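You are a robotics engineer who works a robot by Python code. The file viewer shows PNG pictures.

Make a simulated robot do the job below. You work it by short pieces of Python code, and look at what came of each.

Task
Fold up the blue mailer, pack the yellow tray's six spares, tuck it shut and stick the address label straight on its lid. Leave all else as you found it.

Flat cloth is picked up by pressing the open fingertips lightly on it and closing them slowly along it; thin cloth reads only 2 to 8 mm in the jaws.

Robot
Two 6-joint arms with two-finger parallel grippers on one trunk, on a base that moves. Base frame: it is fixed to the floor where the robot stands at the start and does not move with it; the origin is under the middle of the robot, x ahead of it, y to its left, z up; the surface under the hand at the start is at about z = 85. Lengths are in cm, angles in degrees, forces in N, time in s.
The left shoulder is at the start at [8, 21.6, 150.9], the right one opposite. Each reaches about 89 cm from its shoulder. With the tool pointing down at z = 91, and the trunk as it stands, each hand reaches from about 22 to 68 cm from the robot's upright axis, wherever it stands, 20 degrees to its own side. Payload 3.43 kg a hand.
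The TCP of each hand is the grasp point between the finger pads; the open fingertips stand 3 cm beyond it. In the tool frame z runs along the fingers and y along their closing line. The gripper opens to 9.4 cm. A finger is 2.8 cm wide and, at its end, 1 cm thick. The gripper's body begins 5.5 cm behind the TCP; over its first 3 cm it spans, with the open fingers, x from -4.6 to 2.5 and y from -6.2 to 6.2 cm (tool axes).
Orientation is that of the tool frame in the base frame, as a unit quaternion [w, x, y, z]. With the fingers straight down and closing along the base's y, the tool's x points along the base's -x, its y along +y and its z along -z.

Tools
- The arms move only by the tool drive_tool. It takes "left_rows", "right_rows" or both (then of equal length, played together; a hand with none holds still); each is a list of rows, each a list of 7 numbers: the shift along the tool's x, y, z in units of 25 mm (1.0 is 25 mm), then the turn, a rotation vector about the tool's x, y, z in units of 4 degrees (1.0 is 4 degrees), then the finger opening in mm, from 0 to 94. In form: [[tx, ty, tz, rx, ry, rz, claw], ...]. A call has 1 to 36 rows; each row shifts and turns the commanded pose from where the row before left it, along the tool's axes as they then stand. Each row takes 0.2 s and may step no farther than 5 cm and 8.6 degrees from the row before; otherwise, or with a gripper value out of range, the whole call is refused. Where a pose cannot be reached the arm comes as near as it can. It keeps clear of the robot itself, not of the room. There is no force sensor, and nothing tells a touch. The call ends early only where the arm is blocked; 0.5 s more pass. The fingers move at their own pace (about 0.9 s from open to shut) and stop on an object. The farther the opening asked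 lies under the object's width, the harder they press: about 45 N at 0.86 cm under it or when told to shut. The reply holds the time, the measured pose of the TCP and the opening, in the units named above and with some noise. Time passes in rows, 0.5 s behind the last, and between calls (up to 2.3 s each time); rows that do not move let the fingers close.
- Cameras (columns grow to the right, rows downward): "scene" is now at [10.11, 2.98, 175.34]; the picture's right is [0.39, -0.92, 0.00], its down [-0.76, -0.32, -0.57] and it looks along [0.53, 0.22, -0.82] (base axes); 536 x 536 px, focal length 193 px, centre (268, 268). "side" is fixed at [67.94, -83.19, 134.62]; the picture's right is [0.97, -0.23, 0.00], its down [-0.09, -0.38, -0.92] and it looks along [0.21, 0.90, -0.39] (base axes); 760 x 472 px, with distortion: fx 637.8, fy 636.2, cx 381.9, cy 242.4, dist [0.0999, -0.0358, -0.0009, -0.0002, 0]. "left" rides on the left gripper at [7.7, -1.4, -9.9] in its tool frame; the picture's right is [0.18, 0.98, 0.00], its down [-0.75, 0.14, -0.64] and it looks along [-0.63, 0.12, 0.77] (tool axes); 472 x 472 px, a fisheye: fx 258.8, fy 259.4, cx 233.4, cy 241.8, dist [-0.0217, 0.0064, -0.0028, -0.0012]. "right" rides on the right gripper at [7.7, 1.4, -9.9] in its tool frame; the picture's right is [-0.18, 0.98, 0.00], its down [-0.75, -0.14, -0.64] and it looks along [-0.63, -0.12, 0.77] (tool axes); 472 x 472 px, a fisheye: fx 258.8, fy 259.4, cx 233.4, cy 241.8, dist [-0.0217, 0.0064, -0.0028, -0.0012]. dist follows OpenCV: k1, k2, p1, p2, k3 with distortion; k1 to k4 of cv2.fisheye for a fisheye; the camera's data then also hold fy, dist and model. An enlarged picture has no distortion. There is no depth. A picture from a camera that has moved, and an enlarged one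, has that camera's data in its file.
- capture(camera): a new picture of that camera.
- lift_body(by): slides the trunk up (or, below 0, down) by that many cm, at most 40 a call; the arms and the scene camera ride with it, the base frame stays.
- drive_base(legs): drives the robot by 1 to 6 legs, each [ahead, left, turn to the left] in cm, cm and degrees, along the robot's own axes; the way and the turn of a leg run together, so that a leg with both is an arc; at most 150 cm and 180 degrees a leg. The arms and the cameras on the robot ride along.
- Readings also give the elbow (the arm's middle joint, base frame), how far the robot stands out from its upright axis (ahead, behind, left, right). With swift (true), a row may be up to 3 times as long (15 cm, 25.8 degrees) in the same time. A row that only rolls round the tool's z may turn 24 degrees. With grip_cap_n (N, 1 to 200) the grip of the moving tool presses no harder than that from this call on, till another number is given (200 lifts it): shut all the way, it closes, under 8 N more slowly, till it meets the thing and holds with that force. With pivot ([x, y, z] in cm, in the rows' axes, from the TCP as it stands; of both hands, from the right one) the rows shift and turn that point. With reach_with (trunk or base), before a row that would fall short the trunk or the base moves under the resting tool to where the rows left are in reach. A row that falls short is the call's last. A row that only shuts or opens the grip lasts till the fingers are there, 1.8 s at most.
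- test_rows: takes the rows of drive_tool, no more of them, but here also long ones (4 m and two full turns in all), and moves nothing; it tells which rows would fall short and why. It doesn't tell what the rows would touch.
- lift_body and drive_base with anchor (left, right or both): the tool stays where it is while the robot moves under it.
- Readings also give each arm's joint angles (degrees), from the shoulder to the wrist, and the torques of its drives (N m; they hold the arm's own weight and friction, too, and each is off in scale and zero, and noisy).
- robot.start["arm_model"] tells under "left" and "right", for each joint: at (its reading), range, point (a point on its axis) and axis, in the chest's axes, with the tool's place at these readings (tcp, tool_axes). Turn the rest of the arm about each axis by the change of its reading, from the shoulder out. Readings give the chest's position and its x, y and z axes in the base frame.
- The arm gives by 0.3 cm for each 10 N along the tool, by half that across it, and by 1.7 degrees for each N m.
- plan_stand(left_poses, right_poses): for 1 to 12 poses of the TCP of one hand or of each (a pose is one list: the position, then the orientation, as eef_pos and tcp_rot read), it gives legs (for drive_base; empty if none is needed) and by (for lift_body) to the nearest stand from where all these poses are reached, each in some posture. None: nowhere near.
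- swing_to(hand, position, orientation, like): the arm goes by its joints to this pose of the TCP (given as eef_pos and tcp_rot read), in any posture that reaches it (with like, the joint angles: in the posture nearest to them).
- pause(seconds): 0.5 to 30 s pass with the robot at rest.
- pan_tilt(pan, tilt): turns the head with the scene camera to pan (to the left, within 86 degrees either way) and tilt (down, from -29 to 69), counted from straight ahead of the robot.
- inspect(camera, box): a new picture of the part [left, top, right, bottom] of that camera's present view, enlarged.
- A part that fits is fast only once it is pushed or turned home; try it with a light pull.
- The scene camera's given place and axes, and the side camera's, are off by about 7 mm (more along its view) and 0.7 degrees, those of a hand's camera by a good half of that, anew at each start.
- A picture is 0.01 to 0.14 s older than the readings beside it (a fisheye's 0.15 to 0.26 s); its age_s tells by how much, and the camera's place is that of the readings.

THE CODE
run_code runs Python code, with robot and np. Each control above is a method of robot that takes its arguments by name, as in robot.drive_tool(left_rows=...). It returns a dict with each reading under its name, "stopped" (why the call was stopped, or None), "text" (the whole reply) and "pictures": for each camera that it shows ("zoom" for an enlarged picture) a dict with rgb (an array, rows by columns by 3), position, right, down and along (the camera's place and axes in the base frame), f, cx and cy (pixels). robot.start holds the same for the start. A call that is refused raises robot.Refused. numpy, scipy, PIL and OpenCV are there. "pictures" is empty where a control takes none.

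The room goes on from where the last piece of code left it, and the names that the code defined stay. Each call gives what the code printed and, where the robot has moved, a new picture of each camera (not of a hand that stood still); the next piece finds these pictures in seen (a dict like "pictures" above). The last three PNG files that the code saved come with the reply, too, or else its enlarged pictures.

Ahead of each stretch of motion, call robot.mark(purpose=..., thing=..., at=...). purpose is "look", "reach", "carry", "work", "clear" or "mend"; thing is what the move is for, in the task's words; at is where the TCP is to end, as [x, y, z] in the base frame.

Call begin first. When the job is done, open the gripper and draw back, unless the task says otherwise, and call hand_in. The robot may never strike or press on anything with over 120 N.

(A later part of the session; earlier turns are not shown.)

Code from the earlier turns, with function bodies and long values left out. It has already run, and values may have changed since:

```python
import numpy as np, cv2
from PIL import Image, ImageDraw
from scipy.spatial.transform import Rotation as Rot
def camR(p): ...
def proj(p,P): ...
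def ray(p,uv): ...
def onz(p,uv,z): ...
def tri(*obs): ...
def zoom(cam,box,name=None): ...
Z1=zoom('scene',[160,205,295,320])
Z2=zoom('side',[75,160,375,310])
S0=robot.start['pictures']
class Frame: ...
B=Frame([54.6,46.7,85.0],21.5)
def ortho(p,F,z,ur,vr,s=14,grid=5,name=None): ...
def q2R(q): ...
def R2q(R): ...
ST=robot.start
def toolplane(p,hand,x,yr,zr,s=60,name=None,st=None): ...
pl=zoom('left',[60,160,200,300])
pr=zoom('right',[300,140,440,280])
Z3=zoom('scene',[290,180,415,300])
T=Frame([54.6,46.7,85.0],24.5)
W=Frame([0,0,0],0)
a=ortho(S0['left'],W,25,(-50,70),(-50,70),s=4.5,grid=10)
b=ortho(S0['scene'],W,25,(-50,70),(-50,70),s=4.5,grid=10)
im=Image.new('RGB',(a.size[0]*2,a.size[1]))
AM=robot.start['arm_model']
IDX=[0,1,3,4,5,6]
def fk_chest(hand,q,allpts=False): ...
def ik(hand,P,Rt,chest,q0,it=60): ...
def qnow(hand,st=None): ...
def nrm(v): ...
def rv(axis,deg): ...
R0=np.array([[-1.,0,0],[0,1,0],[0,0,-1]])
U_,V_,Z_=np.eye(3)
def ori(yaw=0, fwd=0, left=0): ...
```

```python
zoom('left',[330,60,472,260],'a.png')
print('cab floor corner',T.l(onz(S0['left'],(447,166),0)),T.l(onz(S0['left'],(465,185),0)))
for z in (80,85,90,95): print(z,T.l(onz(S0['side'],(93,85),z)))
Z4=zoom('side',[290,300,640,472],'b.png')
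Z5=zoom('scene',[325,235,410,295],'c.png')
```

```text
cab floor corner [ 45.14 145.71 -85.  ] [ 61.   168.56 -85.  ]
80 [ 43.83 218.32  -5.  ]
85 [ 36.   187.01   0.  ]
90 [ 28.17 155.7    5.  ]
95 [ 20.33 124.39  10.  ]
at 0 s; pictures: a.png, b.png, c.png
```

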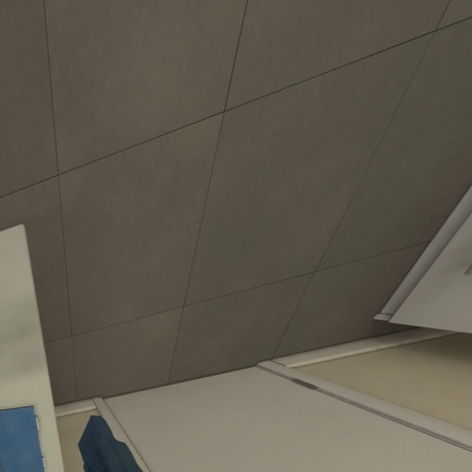

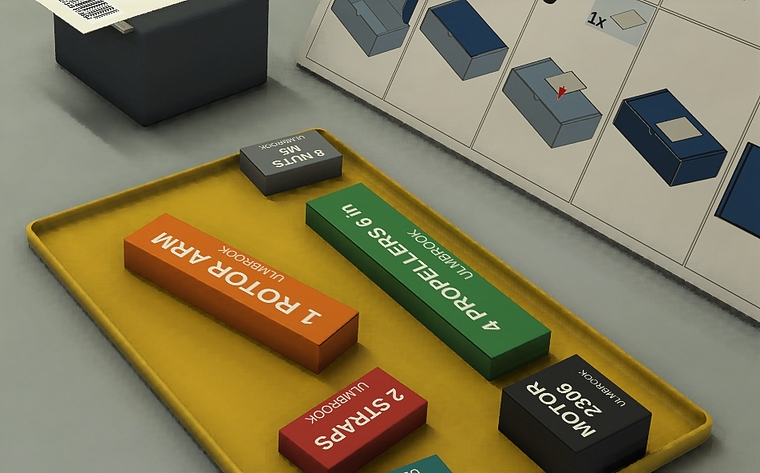

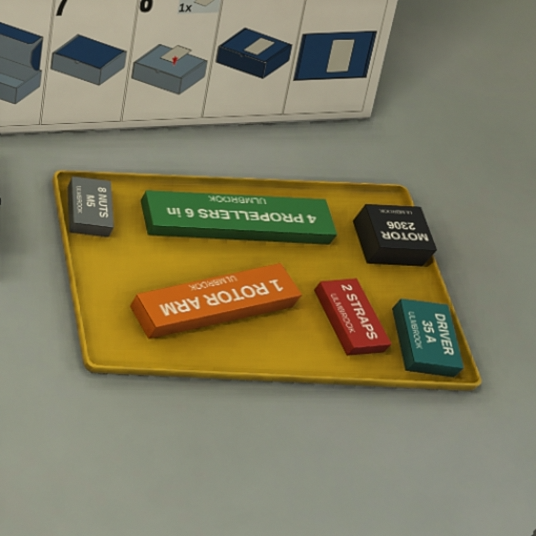

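```python
CMD={}; OPEN={'left':94.,'right':94.}; LOG=[]
def upd(r,sync=False):
    global ST
    ST=r
    if sync:
        for h in ('left','right'): CMD[h]=(np.array(r[h+'_eef_pos'],float),q2R(r[h+'_tcp_rot']))
    return r
def chestF(st=None):
    st=st or ST; ax=np.array(st['chest axes']); return Frame(st['chest position'],np.degrees(np.arctan2(ax[0][1],ax[0][0])))
def goto_base(Tu,Tv,head=0):
    x,y,h=ST['robot x, y, heading']; tgt=T.w([Tu,Tv,0])[:2]; dh=T.deg+head-h
    d=rv(Z_,-(h+dh/2))[:2,:2]@(tgt-np.array([x,y])); a=np.radians(dh)/2
    if abs(a)>1e-4: d=d/(np.sin(a)/a)
    return [[float(d[0]),float(d[1]),float(dh)]]
legs=goto_base(-55,-17); print(legs)
robot.mark(purpose='reach',thing='blue mailer',at=[54.6,46.7,100])
r=upd(robot.drive_base(legs=legs),True); print(r['text'])
r=upd(robot.pan_tilt(pan=0,tilt=58),True)
print(T.l(ST['robot x, y, heading'][:2]+[85]))
```

```text
[[13.325527729224628, 5.8629598229495485, 24.4]]
time: 2.1
left_eef_pos: [11.76, 82.59, 103.68]
left_tcp_rot: [0.0, -0.213, 0.977, 0.002]
left_opening: 9.4
left_joint angles: [63.4, 26.8, 0.0, 76.7, 0.0, -103.5, -63.4]
left_joint torques: [0.17, 13.76, -0.37, 5.39, 0.06, 0.1, -0.09]
left_elbow: [10.65, 51.13, 119.66]
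right_eef_pos: [79.31, -6.02, 103.45]
right_tcp_rot: [0.001, -0.213, 0.977, 0.002]
right_opening: 9.38
right_joint angles: [22.5, 26.8, 0.0, 76.8, 0.0, -103.6, -22.5]
right_joint torques: [1.44, 17.44, -0.86, 6.56, 0.16, -0.21, 0.12]
right_elbow: [47.75, -6.93, 120.25]
trunk travel left (down, up): [-84.0, 0.0]
robot x, y, heading: [11.73, 8.45, 24.5]
stands out: [60.3, 39.8, 73.6, 47.6]
chest position: [11.54, 8.2, 150.84]
chest axes: [[0.909, 0.4169, 0.0017], [-0.4169, 0.909, 0.0015], [-0.0009, -0.002, 1.0]]
head pan, tilt: [22.8, 55.0]
[-54.84 -17.     0.  ]
at 3 s; pictures: scene, right, left, side
```

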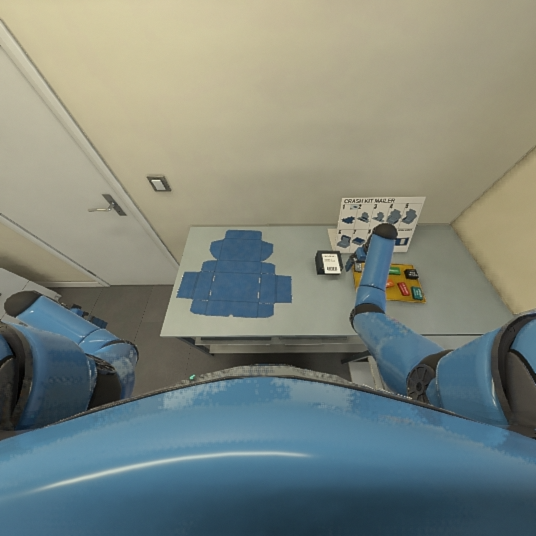

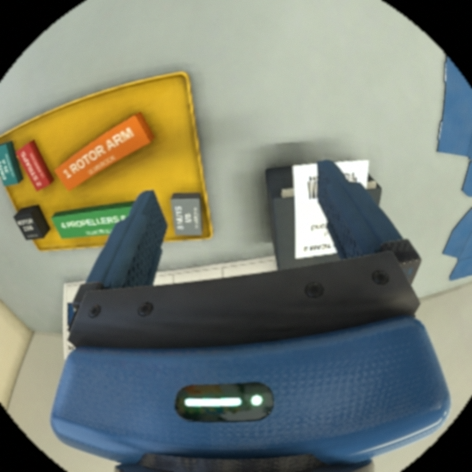

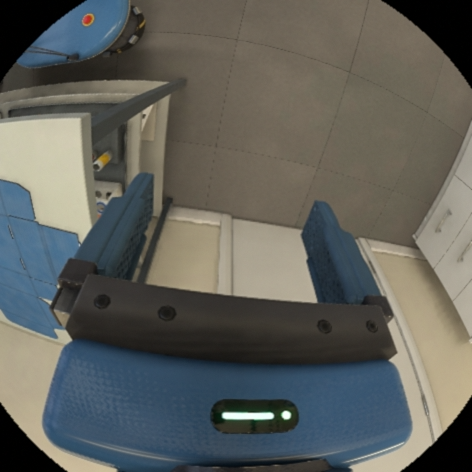

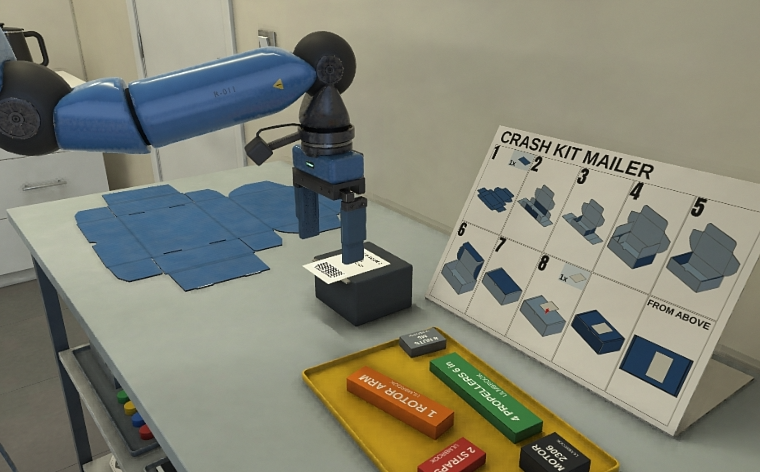

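```python
print(ST['text'])
def toolpts(hand,pts,st=None):
    st=st or ST; return np.asarray(pts,float)@q2R(st[hand+'_tcp_rot']).T+np.array(st[hand+'_eef_pos'])
def overlay(p,lines,name=None,col=(255,0,0),scale=1):
    im=Image.fromarray(p['rgb'])
    if scale!=1: im=im.resize((int(im.size[0]*scale),int(im.size[1]*scale)),Image.BICUBIC)
    d=ImageDraw.Draw(im)
    for L in lines:
        L=np.asarray(L,float)
        if len(L)>1: L=np.concatenate([np.linspace(L[i],L[i+1],8) for i in range(len(L)-1)])
        uv=(proj(p,L)+0.5)*scale-0.5
        if len(L)==1: d.ellipse([uv[0,0]-2,uv[0,1]-2,uv[0,0]+2,uv[0,1]+2],outline=col)
        else: d.line([tuple(x) for x in uv],fill=col)
    if name: im.save(name)
    return im
def fingerlines(hand,st=None):
    st=st or ST; w=st[hand+'_opening']/2; out=[]
    for s in (1,-1):
        out.append(toolpts(hand,[[1.4,s*w,-4],[1.4,s*w,3],[-1.4,s*w,3],[-1.4,s*w,-4]],st))
        out.append(toolpts(hand,[[1.4,s*w,3],[1.4,s*(w+1),3],[-1.4,s*(w+1),3],[-1.4,s*w,3]],st))
    return out
G1=zoom('side',[225,100,400,290]); overlay(G1,fingerlines('right'),'a.png',scale=1.5)
G2=zoom('side',[280,185,385,275]); overlay(G2,fingerlines('right'),'b.png',scale=1.5)
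overlay(seen['right'],fingerlines('right'),'c.png',scale=2)
S1=dict(seen); ST1=ST
```

```text
time: 3.3
left_eef_pos: [11.8, 82.8, 103.51]
left_tcp_rot: [0.0, -0.213, 0.977, 0.0]
left_opening: 9.4
left_joint angles: [63.4, 26.8, 0.0, 76.8, 0.0, -103.5, -63.4]
left_joint torques: [0.08, 13.78, 0.01, 5.19, 0.03, 0.1, -0.13]
left_elbow: [10.65, 51.13, 119.66]
right_eef_pos: [79.34, -5.94, 103.49]
right_tcp_rot: [0.001, -0.213, 0.977, 0.001]
right_opening: 9.38
right_joint angles: [22.5, 26.8, 0.0, 76.7, 0.0, -103.5, -22.5]
right_joint torques: [1.67, 17.75, -1.04, 6.21, 0.07, -0.29, 0.15]
right_elbow: [47.75, -6.93, 120.25]
trunk travel left (down, up): [-84.0, 0.0]
robot x, y, heading: [11.75, 8.49, 24.5]
stands out: [60.4, 39.7, 73.7, 47.5]
chest position: [11.76, 8.55, 150.86]
chest axes: [[0.9091, 0.4166, 0.0], [-0.4166, 0.9091, 0.0001], [0.0, -0.0001, 1.0]]
head pan, tilt: [0.0, 58.0]
at 3 s; pictures: a.png, b.png, c.png
```

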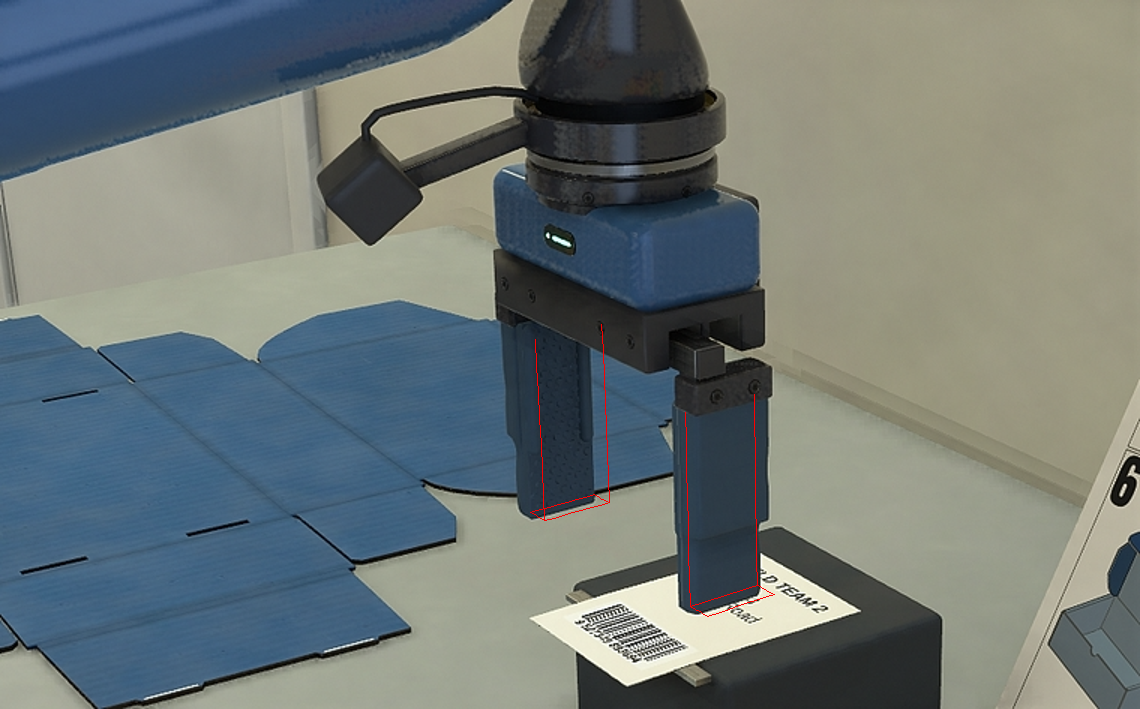

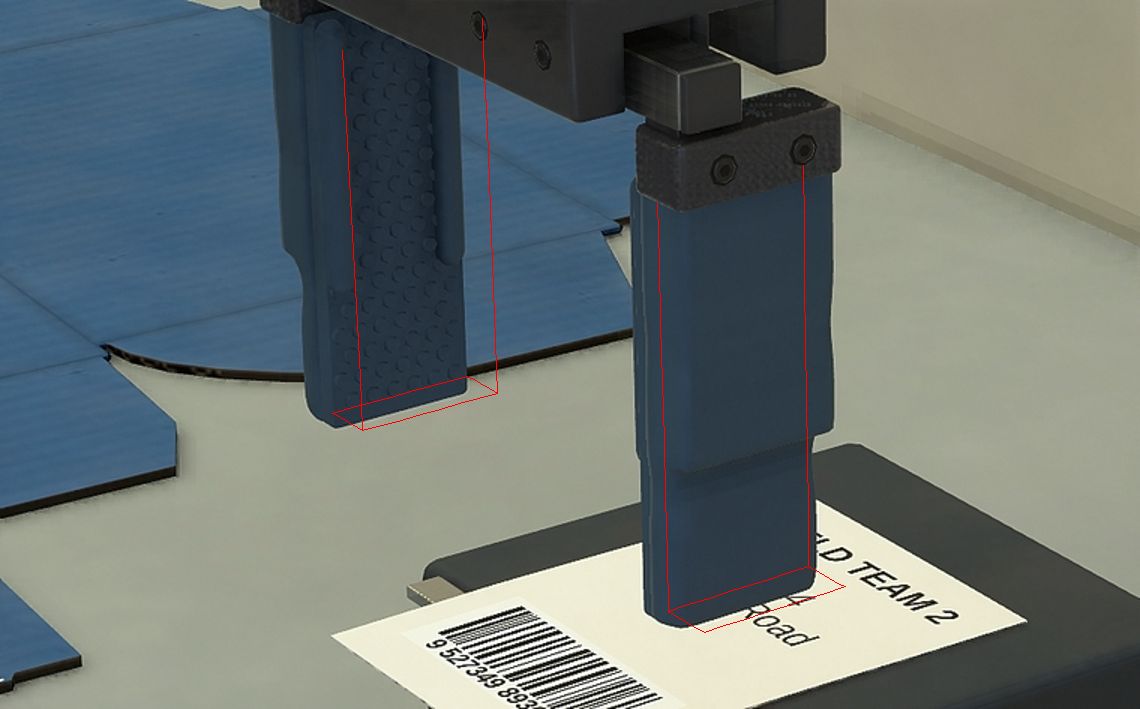

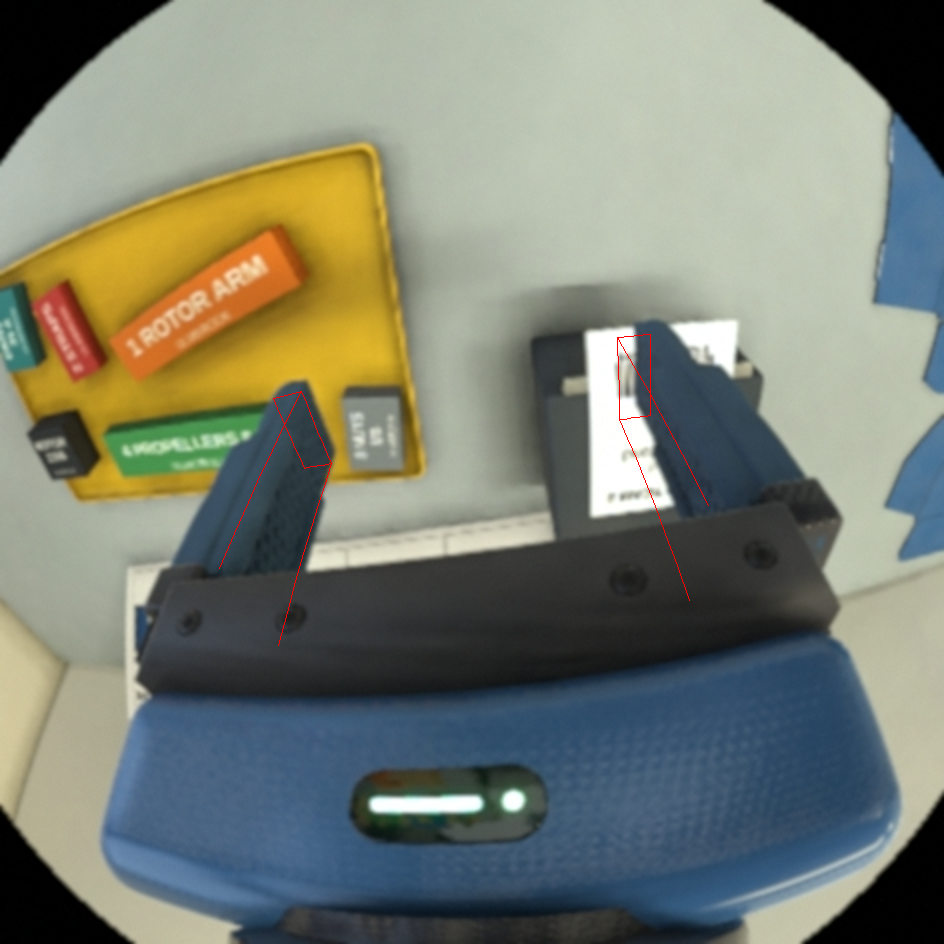

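```python
from scipy.spatial.transform import Slerp
def rang(Ra,Rb): return np.degrees(np.linalg.norm(Rot.from_matrix(Ra.T@Rb).as_rotvec()))
def mix(a,b,t):
    return (a[0]+(b[0]-a[0])*t, a[1]@Rot.from_rotvec(t*Rot.from_matrix(a[1].T@b[1]).as_rotvec()).as_matrix(), a[2]+(b[2]-a[2])*t)
def pose(F,p,R,op,off=(0,0,0)):
    Rw=F.R@R; return (F.w(p)-Rw@np.array(off,float),Rw,float(op))
def cur(h): return (CMD[h][0].copy(),CMD[h][1].copy(),OPEN[h])
def dense(wps,r=3.0):
    # polyline through poses, corners rounded over r cm
    out=[wps[0]]; n=len(wps)
    def L(a,b): return max(np.linalg.norm(a[0]-b[0]),rang(a[1],b[1])/5,1e-6)
    last=wps[0]
    for i in range(1,n):
        if i<n-1 and r>0:
            ta=min(0.5,r/L(wps[i-1],wps[i])); tb=min(0.5,r/L(wps[i],wps[i+1]))
            A=mix(wps[i],wps[i-1],ta); Bq=mix(wps[i],wps[i+1],tb)
            out+=[mix(last,A,t) for t in np.linspace(0,1,9)[1:]]
            out+=[mix(mix(A,wps[i],t),mix(wps[i],Bq,t),t) for t in np.linspace(0,1,9)[1:]]; last=Bq
        else:
            out+=[mix(last,wps[i],t) for t in np.linspace(0,1,9)[1:]]; last=wps[i]
    return out
def timed(D,v=4.0,w=7.5,n=None,ease=1.5,g=25):
    s=np.r_[0,np.cumsum([max(np.linalg.norm(a[0]-b[0])/v,rang(a[1],b[1])/w,abs(a[2]-b[2])/g,1e-6) for a,b in zip(D[:-1],D[1:])])]
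    N=max(n or 0,int(np.ceil(s[-1]+ease)),1); e=min(max(ease,1e-3),N/2)
    tt=np.linspace(0,N,N*20+1); vel=np.minimum(1,np.minimum(tt/e,(N-tt)/e)); c=np.r_[0,np.cumsum((vel[1:]+vel[:-1])/2)]; c=c/c[-1]*s[-1]
    out=[]
    for x in c[20::20]:
        i=min(max(np.searchsorted(s,x)-1,0),len(D)-2); out.append(mix(D[i],D[i+1],min(1,(x-s[i])/(s[i+1]-s[i]))))
    return out
def path(start,wps,v=4.0,w=7.5,r=3.0,n=None,ease=1.5): return timed(dense([start]+list(wps),r),v,w,n,ease)
def torows(start,seq):
    rows=[]; a=start
    for b in seq:
        rows.append([float(x) for x in np.r_[a[1].T@(b[0]-a[0])/2.5,np.degrees(Rot.from_matrix(a[1].T@b[1]).as_rotvec())/4,min(94,max(0,b[2]))]]); a=b
    return rows
def check(h,seq,chest=None,q=None,verbose=True):
    ch=chest or chestF(); q=qnow(h) if q is None else q; worst=0; mm=999; jump=0; low=999; qs=[]
    for P,R,o in seq:
        q2,e,m=ik(h,P,R,ch,q); worst=max(worst,e); mm=min(mm,m); jump=max(jump,np.abs(q2-q).max()); q=q2; qs.append(q)
        pts=ch.w(fk_chest(h,q,True)[2]); cam=P+R@np.array([9,1.4 if h=='right' else -1.4,-11]); low=min(low,pts[2][2]-7,pts[4][2]-5,cam[2]-2.6)
    if verbose: print(h,'rows',len(seq),'ik err %.2f margin %.0f jump %.0f lowest(elbow/wrist/cam) %.1f'%(worst,mm,jump,low-85),'q end',q.round(0))
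    return qs
def pad(L,Rr):
    n=max(len(L or []),len(Rr or []))
    return [None if not s else list(s)+[s[-1]]*(n-len(s)) for s in (L,Rr)]
def test(L=None,Rr=None):
    L,Rr=pad(L,Rr); kw={}
    for h,s in (('left',L),('right',Rr)):
        if s:
            k=int(np.ceil(len(s)/36)); s2=s[::-1][::k][::-1]; kw[h+'_rows']=torows(cur(h),s2)
    print(robot.test_rows(**kw)['text'])
def report(F=None):
    F=F or T
    for h in ('left','right'):
        m=np.array(ST[h+'_eef_pos']); d=F.R.T@(m-CMD[h][0])
        print(h,'at',F.l(m),'meas-cmd',d,'rot err %.1f'%rang(q2R(ST[h+'_tcp_rot']),CMD[h][1]),'open',ST[h+'_opening'],'tq',ST[h+'_joint torques'])
    print('t',ST['time'],'chest z',ST['chest position'][2])
def play(L=None,Rr=None,quiet=False,**kw):
    L,Rr=pad(L,Rr); n=len(L or Rr); k=int(np.ceil(n/36)); m=int(np.ceil(n/k))
    for i in range(0,n,m):
        a={}
        for h,s in (('left',L),('right',Rr)):
            if s: a[h+'_rows']=torows(cur(h),s[i:i+m])
        r=robot.drive_tool(**a,**kw); upd(r)
        for h,s in (('left',L),('right',Rr)):
            if s: e=s[i:i+m][-1]; CMD[h]=(e[0].copy(),e[1].copy()); OPEN[h]=e[2]
        LOG.append(r)
        if r['stopped']:
            print('STOPPED',r['stopped']); print(r['text']); return False
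    if not quiet: report()
    return True
def mark(purpose,thing,p): robot.mark(purpose=purpose,thing=thing,at=[float(x) for x in (p[0] if isinstance(p,tuple) else p)])
TIP=(0,0,3)
Bt=Frame(T.o,21.5)
print(T.l(CMD['left'][0]),T.l(CMD['right'][0]))
Rr=path(cur('right'),[pose(T,[-2,-30,17],ori(0,20),94,TIP),pose(Bt,[2,-1,7],ori(0,35),94,TIP)],r=10)
L=path(cur('left'),[pose(T,[-3,24,13],ori(0,10),94,TIP)],n=len(Rr))
for dz in (0,-8,-12):
    ch=chestF(); ch.o[2]+=dz; print(dz); check('right',Rr,ch); check('left',L,ch)
test(L,Rr)
```

```text
[-23.98  50.6   18.51] [  0.68 -58.16  18.49]
0
right rows 17 ik err 0.01 margin 11 jump 12 lowest(elbow/wrist/cam) 10.7 q end [-47.  31.  47. -31. -58.  63.]
left rows 17 ik err 0.01 margin 11 jump 3 lowest(elbow/wrist/cam) 22.6 q end [ 26.  14.  90.   4. -96. -25.]
-8
right rows 17 ik err 0.80 margin 0 jump 12 lowest(elbow/wrist/cam) 10.7 q end [-47.  27.  67. -28. -72.  53.]
left rows 17 ik err 1.18 margin 0 jump 12 lowest(elbow/wrist/cam) 17.4 q end [  26.   18.  100.    5. -109.  -24.]
-12
right rows 17 ik err 4.01 margin 0 jump 16 lowest(elbow/wrist/cam) 10.7 q end [-47.  28.  74. -27. -79.  50.]
left rows 17 ik err 4.45 margin 0 jump 14 lowest(elbow/wrist/cam) 14.1 q end [  26.   20.  104.    5. -115.  -24.]
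every row is in reach
at 3 s; pictures: scene, side
```

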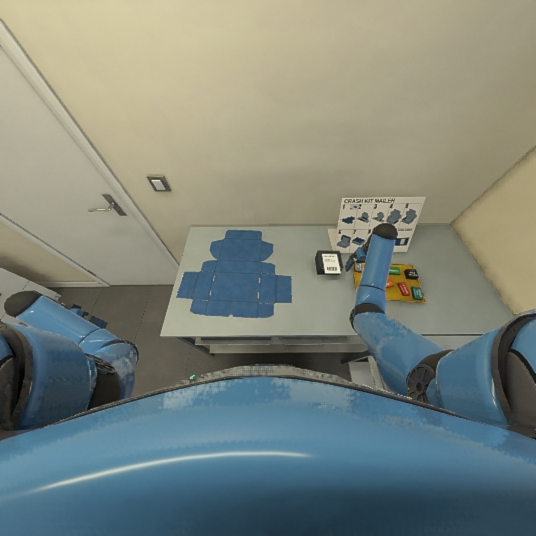

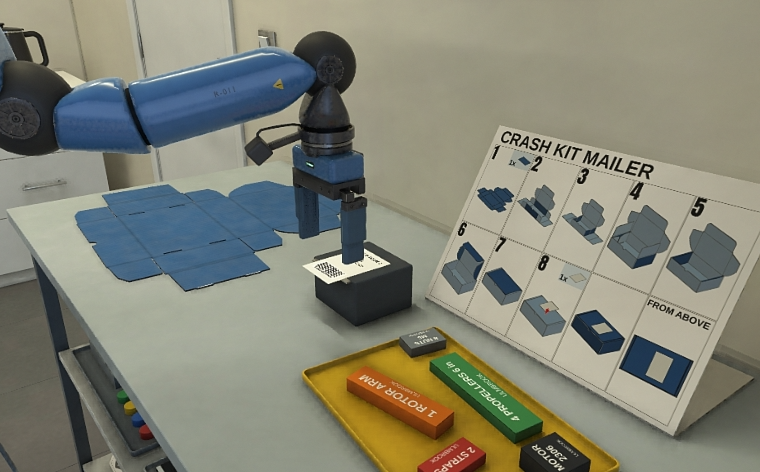

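```python
Z6=zoom('scene',[170,222,300,325]); Z7=zoom('side',[70,175,225,295]); Z8=zoom('side',[150,175,300,295]); Z9=zoom('scene',[300,225,400,305])
zl1=zoom('left',[100,160,190,250]); zl2=zoom('left',[280,185,370,275]); zr1=zoom('right',[100,175,190,265]); zr2=zoom('right',[295,145,385,235])
Image.fromarray(np.concatenate([np.concatenate([zl1['rgb'],zl2['rgb']],1),np.concatenate([zr1['rgb'],zr2['rgb']],1)],0)).save('a.png')
STz=ST
mark('reach','blue mailer',Rr[-1])
play(L,Rr)
```

```text
left at [-3.45 24.11 15.97] meas-cmd [0.07 0.11 0.02] rot err 0.3 open 9.4 tq [0.69, 11.0, -0.04, 5.44, 0.28, 0.25, -0.14]
right at [ 0.34 -0.86  9.52] meas-cmd [0.12 0.15 0.06] rot err 0.3 open 9.38 tq [1.91, 18.75, -0.92, 6.35, -0.35, 0.09, 0.12]
t 7.3 chest z 150.86
at 7 s; pictures: scene, right, left, side, a.png
```

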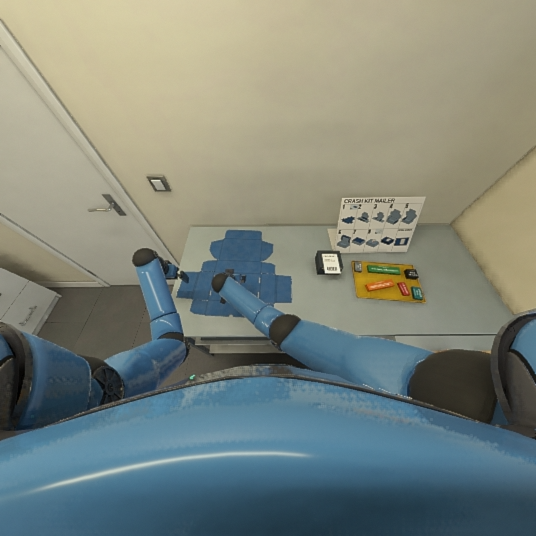

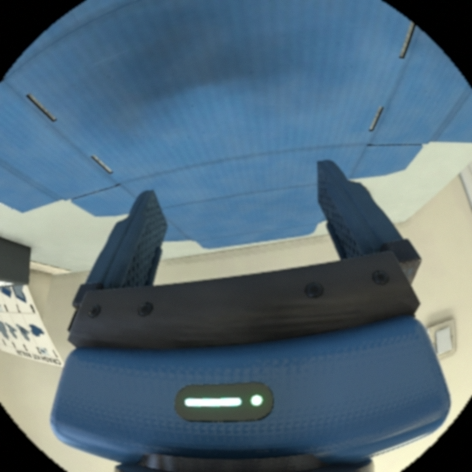

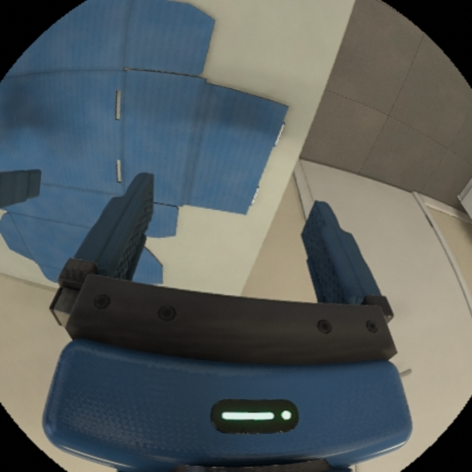

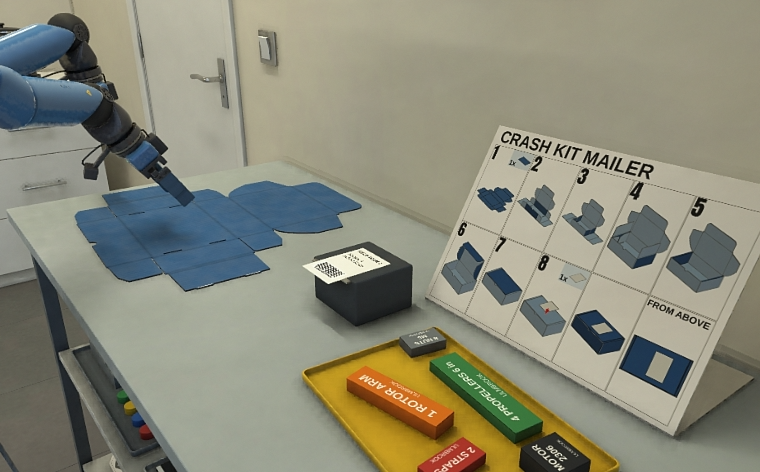

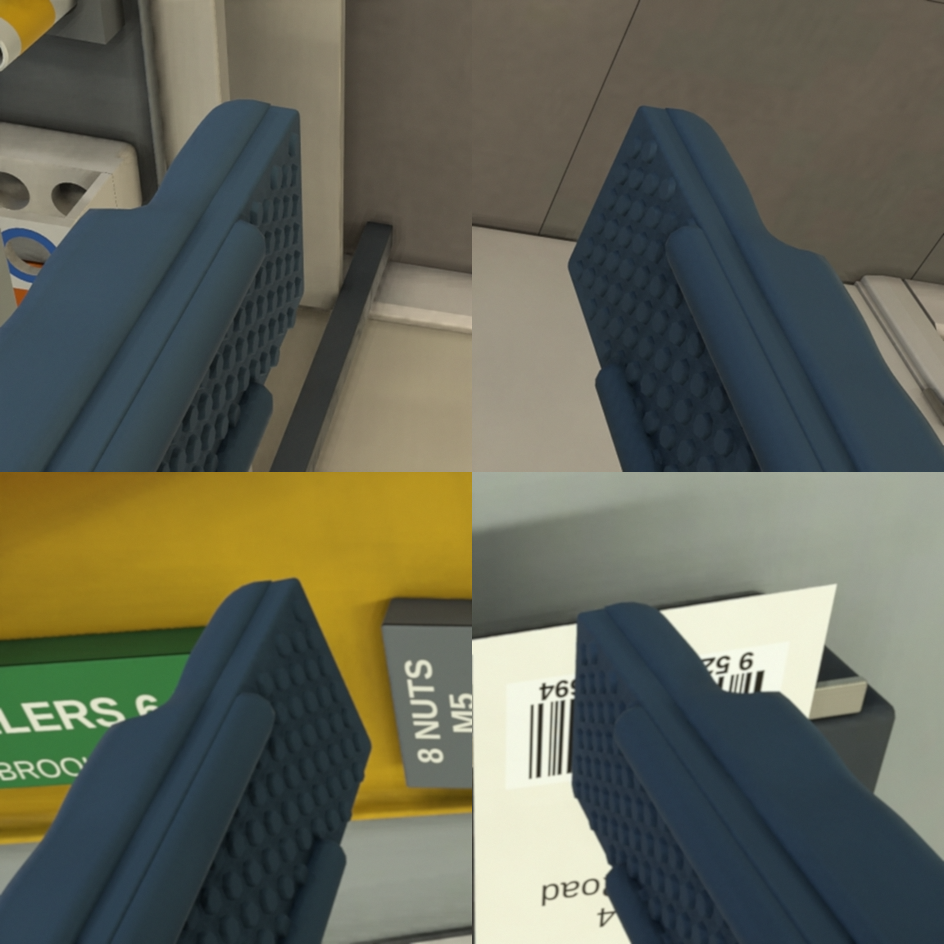

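```python
S2=dict(seen); ST2=ST
HL=[zoom('left',b) for b in ([80,40,240,200],[180,60,320,230],[100,170,220,300],[100,0,240,120])]
HR=[zoom('right',b) for b in ([10,70,150,220],[330,10,460,170],[130,190,330,290])]
G3=zoom('side',[125,135,215,215]); G4=zoom('scene',[150,245,250,310])
def blue(p):
    a=p['rgb'].astype(np.float32); return (a[...,2]-a[...,0])/(a.sum(-1)/3+25)
def rect(p,F,z,c,half,s=30,img=None):
    g=np.arange(half,-half-1e-9,-1/s); V,U=np.meshgrid(c[1]+g,c[0]+g)
    uv=proj(p,F.w(np.stack([U,V,np.full_like(U,z)],-1))).astype(np.float32)
    H,Wd=p['rgb'].shape[:2]; ok=(uv[...,0].min()>1)&(uv[...,1].min()>1)&(uv[...,0].max()<Wd-2)&(uv[...,1].max()<H-2)
    return cv2.remap(blue(p) if img is None else img,uv[...,0],uv[...,1],cv2.INTER_LINEAR),ok
LM=[(4.5,12.2),(-4.2,12.2),(4.6,-12.1),(-4.1,-12.1),(7.6,28.9),(-7.6,28.8),(8,-28.7),(-7.3,-28.7),(8,20.4),(-8,20.3),(8.4,-20.3),(-8,-20.3),(14.6,20),(15,-20),(-14.3,20),(-14.3,-20),(-15.4,0),(29,18.7),(29.2,-18.4),(38.5,10.8),(38.7,-10.5),(31.8,11.7),(31.8,-11.3),(16,13.3),(16.1,-13)]
views=[('scene',Z1),('scene',Z6),('side',Z7),('side',Z8),('side',Z2),('left',S0['left']),('left',S1['left']),('right',S1['right']),('left',S2['left']),('right',S2['right'])]+[('left',p) for p in HL]+[('right',p) for p in HR]
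OBS=[]
for vi,(cam,p) in enumerate(views):
    got=[]
    for li,c in enumerate(LM):
        hw=2.2 if li<4 else 1.5
        t,ok=rect(Z1,B,0.3,c,hw); im,ok2=rect(p,B,0.3,c,hw+1.3)
        if not(ok and ok2): continue
        t=cv2.GaussianBlur(t,(0,0),2); im=cv2.GaussianBlur(im,(0,0),2)
        m=cv2.matchTemplate(im,t,cv2.TM_CCOEFF_NORMED); _,mx,_,loc=cv2.minMaxLoc(m); n=m.shape[0]//2
        if mx<0.88 or min(loc)==0 or max(loc)==2*n: continue
        P=B.w([c[0]-(loc[1]-n)/30,c[1]-(loc[0]-n)/30,0.3]); OBS.append((cam,p,li,proj(p,P),vi)); got.append(li)
    print(vi,cam,got)
overlay(G3,fingerlines('right'),'a.png',scale=1.3); overlay(G4,fingerlines('right')+fingerlines('left'),'b.png',scale=1.8); Image.fromarray(G2['rgb']).save('c.png')
```

```text
0 scene [0, 1, 2, 3, 4, 5, 6, 7, 8, 9, 10, 11, 12, 13, 14, 15, 16, 17, 18, 19, 20, 21, 22, 23, 24]
1 scene [0, 1, 2, 3, 4, 6, 7, 8, 9, 10, 11, 12, 13, 14, 15, 16, 17, 18, 19, 20, 21, 22, 23, 24]
2 side [1, 2, 3, 4, 5, 8, 9, 11, 12, 14, 15, 16, 23]
3 side [2, 3, 4, 6, 8, 10, 11, 12, 13, 17, 23, 24]
4 side [4, 5, 6, 7, 8, 9, 10, 11, 12, 13, 15, 16, 17, 18, 19, 21, 22, 23, 24]
5 left [0, 4, 5, 6, 8, 9, 10, 14, 16]
6 left [5, 9, 14, 19, 20, 21, 23]
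7 right [6, 7, 18]
8 left [0, 1, 4, 5, 8, 9, 12, 17, 20, 22]
9 right [0, 2, 8, 12, 23]
10 left [0, 1, 9]
11 left [5, 8]
12 left [8, 12, 17]
13 left [9]
14 right [6, 10]
15 right [0, 4, 8]
16 right []
at 7 s; pictures: a.png, b.png, c.png
```

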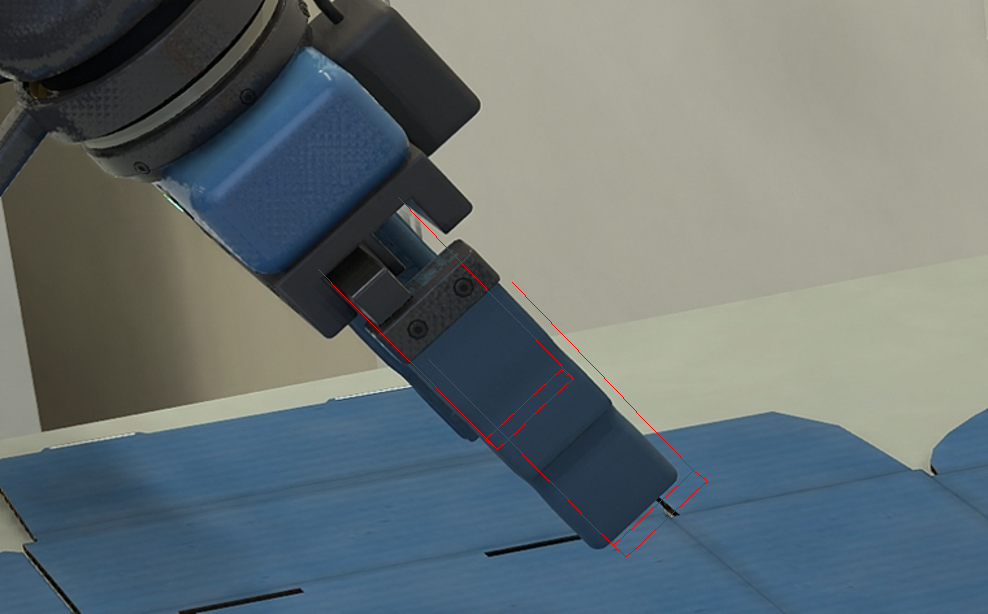

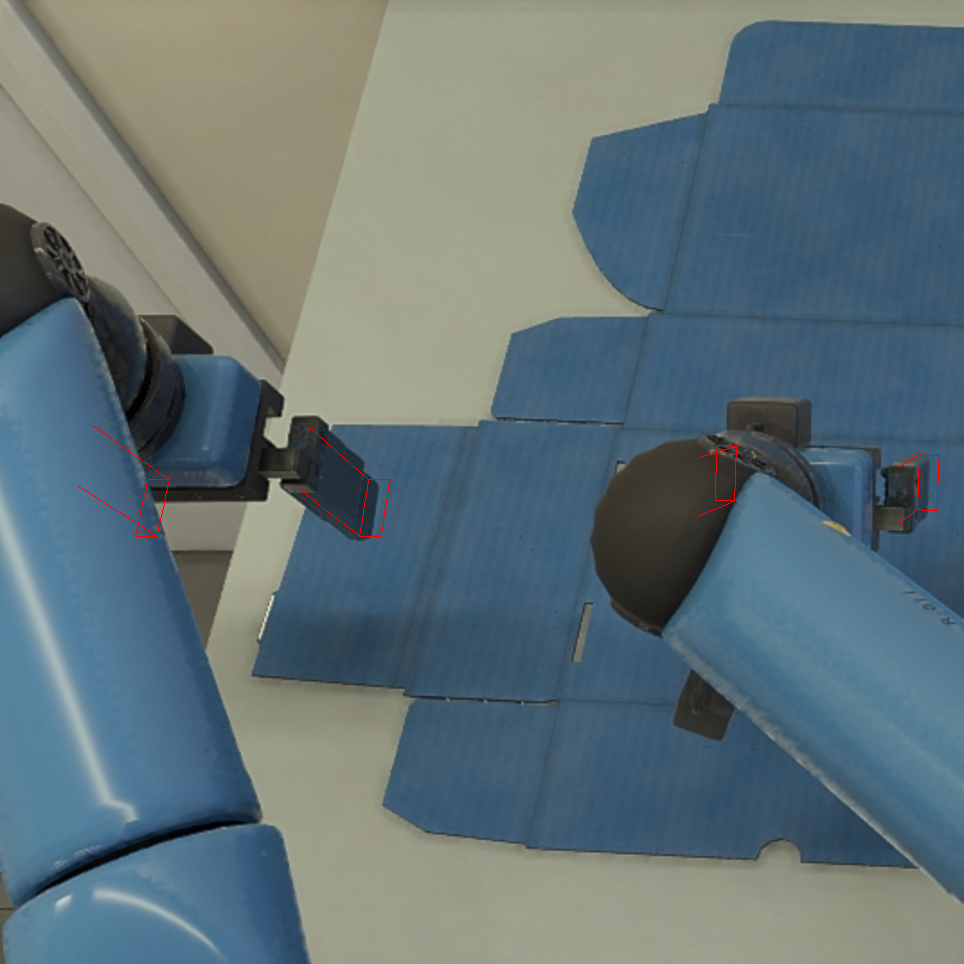

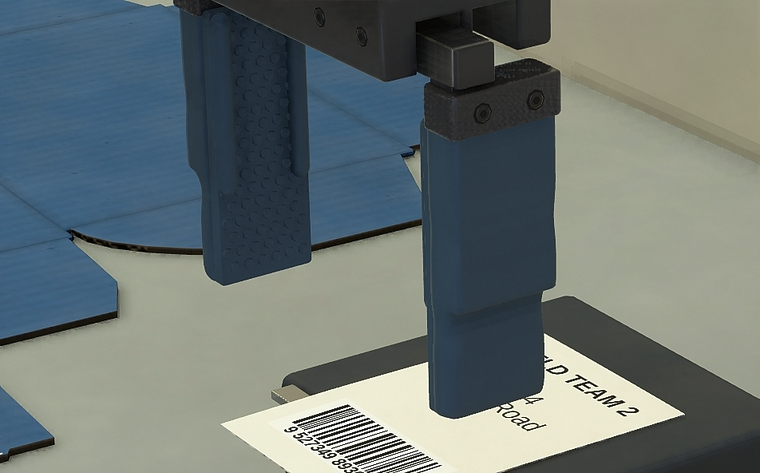

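```python
from scipy.optimize import least_squares
CAMS=['scene','side','left','right']
def corr(p,x):
    Rc=camR(p); q=dict(p); q['position']=np.array(p['position'])+Rc.T@x[:3]
    R2=Rot.from_rotvec(np.radians(x[3:6])).as_matrix()@Rc; q['right'],q['down'],q['along']=R2; return q
TP=[]  # cam,pic,hand,state,toolpoint or key,uv
for p,cam,y,a,b in ((zl1,'left',-4.7,(299,109),(303,292)),(zl2,'left',4.7,(169,106),(96,266)),(zr1,'right',-4.69,(298,106),(371,275)),(zr2,'right',4.69,(106,141),(101,318))):
    TP.append((cam,p,cam,STz,('pad',1,y),a)); TP.append((cam,p,cam,STz,('pad',-1,y),b))
TP+=[('side',G2,'right',ST1,('pad',1,4.69),(223,285)),('side',G2,'right',ST1,('pad',-1,4.69),(311,263)),
     ('side',G2,'right',ST1,('m',1),(483,113)),('side',G2,'right',ST1,('m',-1),(535,100)),('side',G3,'right',ST2,('m',1),(417/1.3,329/1.3)),('side',G3,'right',ST2,('m',-1),(463/1.3,287/1.3)),
     ('side',G2,'right',ST1,('s',-1,0),(320,17)),('side',G2,'right',ST1,('s',-1,1),(362,36)),('side',G1,'right',ST1,('s',1,0),(531/1.5,297/1.5)),('side',G1,'right',ST1,('s',1,1),(504/1.5,284/1.5))]
for cam,uvs in (('right',[(94.7,310.5),(145,308.5),(314,289.7),(380,277)]),('left',[(102,301),(167,313),(324,326),(372,326)])):
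    for uv,k in zip(uvs,[(-1,1),(-1,0),(1,0),(1,1)]): TP.append((cam,S2[cam],cam,ST2,('s',)+k,uv))
def tp(k,g):
    if k[0]=='pad': return [k[1]*g[0],k[2],3.0]
    if k[0]=='m': return [k[1]*g[1],-g[2],g[3]]
    return [g[4],k[1]*g[5+k[2]],g[7]]
def resid(x,show=False):
    C={c:x[6*i:6*i+6] for i,c in enumerate(CAMS)}; g=x[24:32]; z=x[32]; Lm=x[33:].reshape(-1,2); r=[]; cache={}
    for cam,p,li,uv,vi in OBS:
        q=cache.get(vi) or cache.setdefault(vi,corr(p,C[cam])); P=B.w([Lm[li,0],Lm[li,1],z]); d=np.linalg.norm(P-q['position'])
        e=(proj(q,P)-uv)/p['f']*d; r+=list(e/0.08)
    for cam,p,h,st,k,uv in TP:
        q=corr(p,C[cam]); P=toolpts(h,tp(k,g),st); d=np.linalg.norm(P-q['position']); e=(proj(q,P)-np.array(uv))/p['f']*d; r+=list(e/0.05)
        if show: print(cam,k,e)
    for c in CAMS: s=(0.8,0.7) if c in('scene','side') else (0.45,0.4); r+=list(C[c][:3]/s[0])+list(C[c][3:]/s[1])
    r+=list((g-g0)/np.array([0.05,0.3,0.3,0.5,0.3,0.5,0.5,0.5]))
    return np.array(r)
g0=np.array([1.37,0.8,6.2,-4.8,2.1,3.3,5,-6.4])
x0=np.r_[np.zeros(24),g0,0.3,np.array(LM).ravel()]
sol=least_squares(resid,x0,loss='soft_l1',max_nfev=25); x=sol.x
resid(x,True); CAL={c:x[6*i:6*i+6] for i,c in enumerate(CAMS)}; print(CAL,x[24:32],'z top',x[32]); rr=resid(x)[:2*len(OBS)]*0.08; print('rms',rr.std(),np.abs(rr).max())
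cov=np.linalg.inv(sol.jac.T@sol.jac); print('sd z',np.sqrt(cov[32,32]),np.sqrt(np.diag(cov))[:24])
ortho(corr(Z1,CAL['scene']),B,x[32],(-18,42),(-31,31),s=18,name='a.png')
```

```text
left ('pad', 1, -4.7) [0.   0.01]
left ('pad', -1, -4.7) [0.   0.01]
left ('pad', 1, 4.7) [-0.1  -0.01]
left ('pad', -1, 4.7) [-0.11 -0.01]
right ('pad', 1, -4.69) [-0.01 -0.09]
right ('pad', -1, -4.69) [ 0.01 -0.1 ]
right ('pad', 1, 4.69) [-0.2  -0.01]
right ('pad', -1, 4.69) [-0.21 -0.04]
side ('pad', 1, 4.69) [ 0.01 -0.01]
side ('pad', -1, 4.69) [ 0.03 -0.08]
side ('m', 1) [-0.01  0.02]
side ('m', -1) [0.   0.01]
side ('m', 1) [ 0.04 -0.1 ]
side ('m', -1) [ 0.02 -0.08]
side ('s', -1, 0) [-0.01  0.04]
side ('s', -1, 1) [-0.01  0.06]
side ('s', 1, 0) [-0.01 -0.02]
side ('s', 1, 1) [-0. -0.]
right ('s', -1, 1) [0.03 0.03]
right ('s', -1, 0) [0.04 0.02]
right ('s', 1, 0) [0.01 0.02]
right ('s', 1, 1) [0.01 0.02]
left ('s', -1, 1) [ 0.01 -0.02]
left ('s', -1, 0) [ 0.02 -0.02]
left ('s', 1, 0) [0.04 0.01]
left ('s', 1, 1) [0.02 0.01]
{'scene': array([ 0.57, -0.04, -0.01,  0.17, -0.1 , -0.68]), 'side': array([ 0.3 , -0.09,  0.7 ,  0.08, -0.08,  0.12]), 'left': array([-0.03, -0.17, -0.07,  0.22, -0.09, -0.04]), 'right': array([-0.24,  0.38,  0.31,  0.12,  0.13, -0.06])} [ 1.36  0.74  6.31 -4.79  2.42  2.17  3.95 -6.31] z top 0.17101469804404582
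rms 0.05928779650319566 0.5611556424952096
sd z 0.04445468031556198 [0.23 0.21 0.17 0.11 0.12 0.06 0.09 0.07 0.25 0.04 0.06 0.05 0.03 0.03 0.06 0.1  0.07 0.07 0.03 0.05 0.06 0.17 0.1  0.07]
at 7 s; pictures: a.png
```

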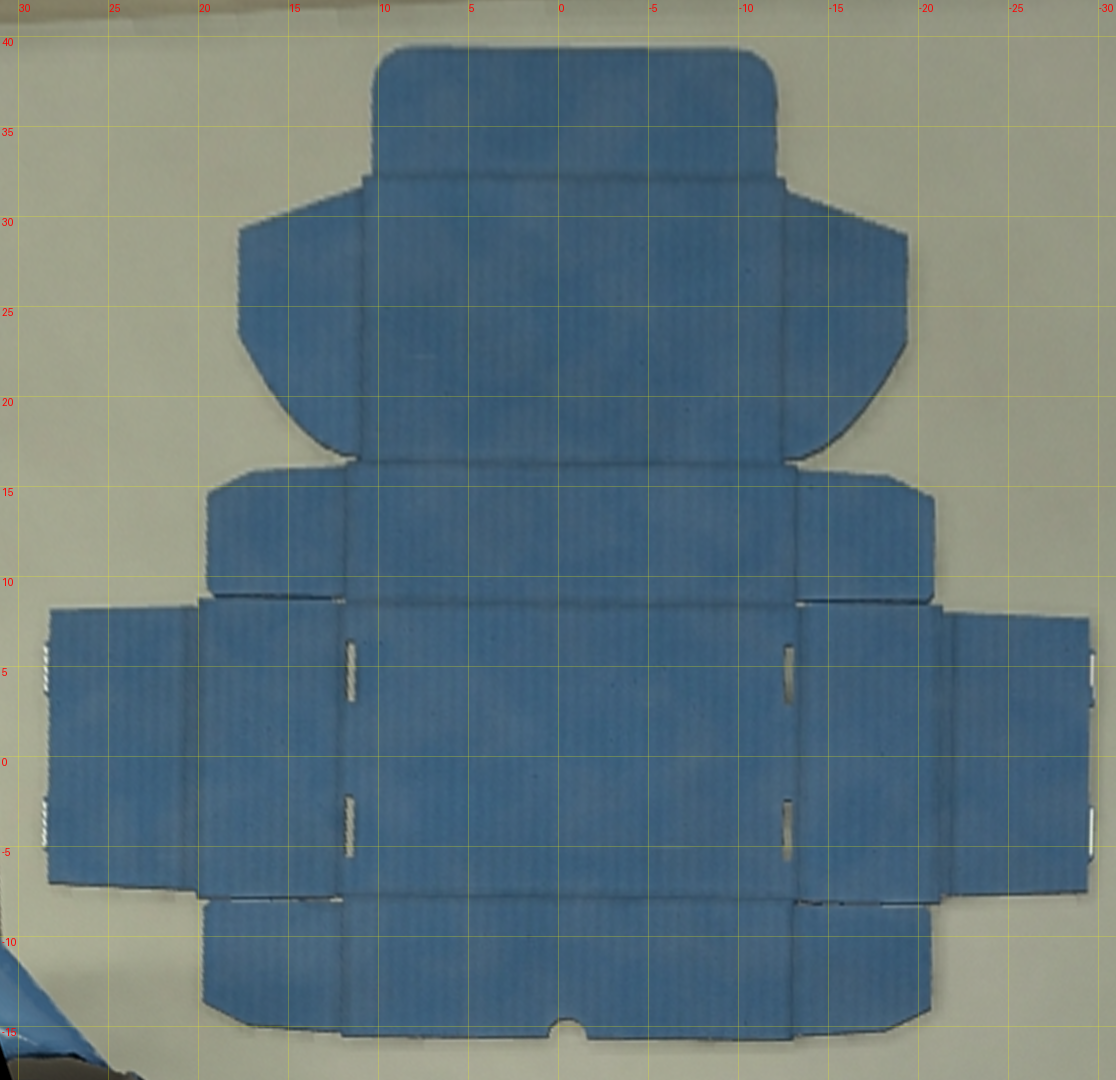

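```python
def tp(k,g):
    if k[0]=='pad': return [k[1]*g[0],k[2]+np.sign(k[2])*g[8],g[9]]
    if k[0]=='m': return [k[1]*g[1],-g[2],g[3]]
    return [g[4],k[1]*g[5+k[2]],g[7]]
g0=np.array([1.37,0.8,6.2,-4.8,2.4,2.2,4,-6.4,0,3.0]); gs=np.array([0.05,0.3,0.3,0.5,0.3,0.5,0.5,0.5,0.15,0.06])
def resid(x,show=False):
    C={c:x[6*i:6*i+6] for i,c in enumerate(CAMS)}; g=x[24:34]; z=x[34]; Lm=x[35:].reshape(-1,2); r=[]; cache={}
    for cam,p,li,uv,vi in OBS:
        q=cache.get(vi) or cache.setdefault(vi,corr(p,C[cam])); P=B.w([Lm[li,0],Lm[li,1],z]); d=np.linalg.norm(P-q['position'])
        e=(proj(q,P)-uv)/p['f']*d; r+=list(e/0.08)
    for cam,p,h,st,k,uv in TP:
        q=corr(p,C[cam]); P=toolpts(h,tp(k,g),st); d=np.linalg.norm(P-q['position']); e=(proj(q,P)-np.array(uv))/p['f']*d; r+=list(e/0.05)
    for c in CAMS: s=(0.8,0.7) if c in('scene','side') else (0.45,0.4); r+=list(C[c][:3]/s[0])+list(C[c][3:]/s[1])
    return np.array(r+list((g-g0)/gs))
sol=least_squares(resid,np.r_[x[:32],0,3,x[32:]],loss='soft_l1',max_nfev=25); xx=sol.x
CAL={c:xx[6*i:6*i+6] for i,c in enumerate(CAMS)}; print(CAL,xx[24:34],'z top',xx[34])
def cz(cam,box,name=None): return corr(zoom(cam,box,name),CAL[cam])
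def cc(cam): return corr(robot.capture(camera=cam)['pictures'][cam],CAL[cam])
def zat(cam,P,rad,name=None):
    p=cc(cam); uv=proj(p,P); k=rad/np.linalg.norm(np.asarray(P)-p['position'])*p['f']; H,Wd=p['rgb'].shape[:2]
    kx=k*(1.6 if cam=='side' else 1)
    return cz(cam,[max(0,uv[0]-kx),max(0,uv[1]-k),min(Wd,uv[0]+kx),min(H,uv[1]+k)],name)
# panel model: inner faces, z=0 is the top of the floor panel
HU,HV,HW,HE,EL=8.2,12.68,7.8,12.5,7.7
def hinge(Mp,pt,ax,deg):
    M=np.eye(4); M[:3,:3]=rv(ax,deg); M[:3,3]=np.array(pt)-M[:3,:3]@np.array(pt); return Mp@M
def panels(a={}):
    g=lambda k:a.get(k,0); I=np.eye(4); o={}
    def put(k,M,pts): pts=np.array([list(p)+[0,1] for p in pts+[pts[0]]],float); o[k]=(pts@M.T)[:,:3]; o['M'+k]=M
    put('base',I,[(HU,HV),(HU,-HV),(-HU,-HV),(-HU,HV)])
    Mf=hinge(I,[-HU,0,0],V_,g('f')); put('f',Mf,[(-HU,HE),(-HU-HW,HE),(-HU-HW,-HE),(-HU,-HE)])
    Mb=hinge(I,[HU,0,0],-V_,g('b')); put('b',Mb,[(HU,HE),(HU+HW,HE),(HU+HW,-HE),(HU,-HE)])
    Ml=hinge(Mb,[HU+HW,0,0],-V_,g('lid')); put('lid',Ml,[(16,11.7),(31.9,11.7),(31.9,-11.7),(16,-11.7)])
    Mt=hinge(Ml,[31.9,0,0],-V_,g('t')); put('t',Mt,[(31.9,11.25),(37.3,11.25),(38.5,10.7),(39.05,9.4),(39.05,-9.4),(38.5,-10.7),(37.3,-11.25),(31.9,-11.25)])
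    for s,n in ((1,'L'),(-1,'R')):
        for t,M,k in ((-1,Mf,'ef'),(1,Mb,'eb')):
            put(k+n,hinge(M,[0,s*HE,0],s*U_,g(k+n)),[(t*8.5,s*HE),(t*8.5,s*20.2),(t*14.2,s*20.2),(t*15.35,s*17.7),(t*15.7,s*HE)])
        put('w'+n,hinge(Ml,[0,s*11.7,0],s*U_,g('w'+n)),[(16.3,s*11.7),(16.4,s*12.7),(17.6,s*14.8),(19.8,s*16.6),(22.9,s*18.55),(28.8,s*18.55),(31.2,s*11.7)])
        Mo=hinge(I,[0,s*HV,0],s*U_,g('s'+n)); put('s'+n,Mo,[(8.3,s*HV),(8.3,s*20.6),(-8.3,s*20.6),(-8.3,s*HV)])
        Mr=hinge(Mo,[0,s*20.6,0],s*U_,g('r'+n)); put('r'+n,Mr,[(7.9,s*20.6),(7.9,s*21.3),(-7.9,s*21.3),(-7.9,s*20.6)])
        put('i'+n,hinge(Mr,[0,s*21.3,0],s*U_,g('i'+n)),[(7.9,s*21.3),(7.6,s*28.85),(-7.6,s*28.85),(-7.9,s*21.3)])
    return o
def mlines(F,a={}): return [F.w(v) for k,v in panels(a).items() if k[0]!='M']
ZT=85+xx[34]
Bk=Frame(B.w([0.3,-0.62,xx[34]]),21.05)
overlay(corr(Z6,CAL['scene']),mlines(Bk),'a.png',scale=2)
overlay(corr(S2['left'],CAL['left']),mlines(Bk),'b.png',scale=2)
overlay(corr(Z2,CAL['side']),mlines(Bk),'c.png',scale=1.6)
```

```text
{'scene': array([ 0.54, -0.02, -0.28,  0.17, -0.16, -0.7 ]), 'side': array([ 0.25, -0.23,  0.4 ,  0.1 , -0.09,  0.12]), 'left': array([-0.04, -0.11, -0.26,  0.19, -0.06, -0.07]), 'right': array([-0.26,  0.42,  0.14,  0.29,  0.18, -0.05])} [ 1.37  0.74  6.25 -4.91  2.48  2.17  3.95 -6.47  0.11  2.94] z top 0.30770049283341316
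at 7 s; pictures: a.png, b.png, c.png
```

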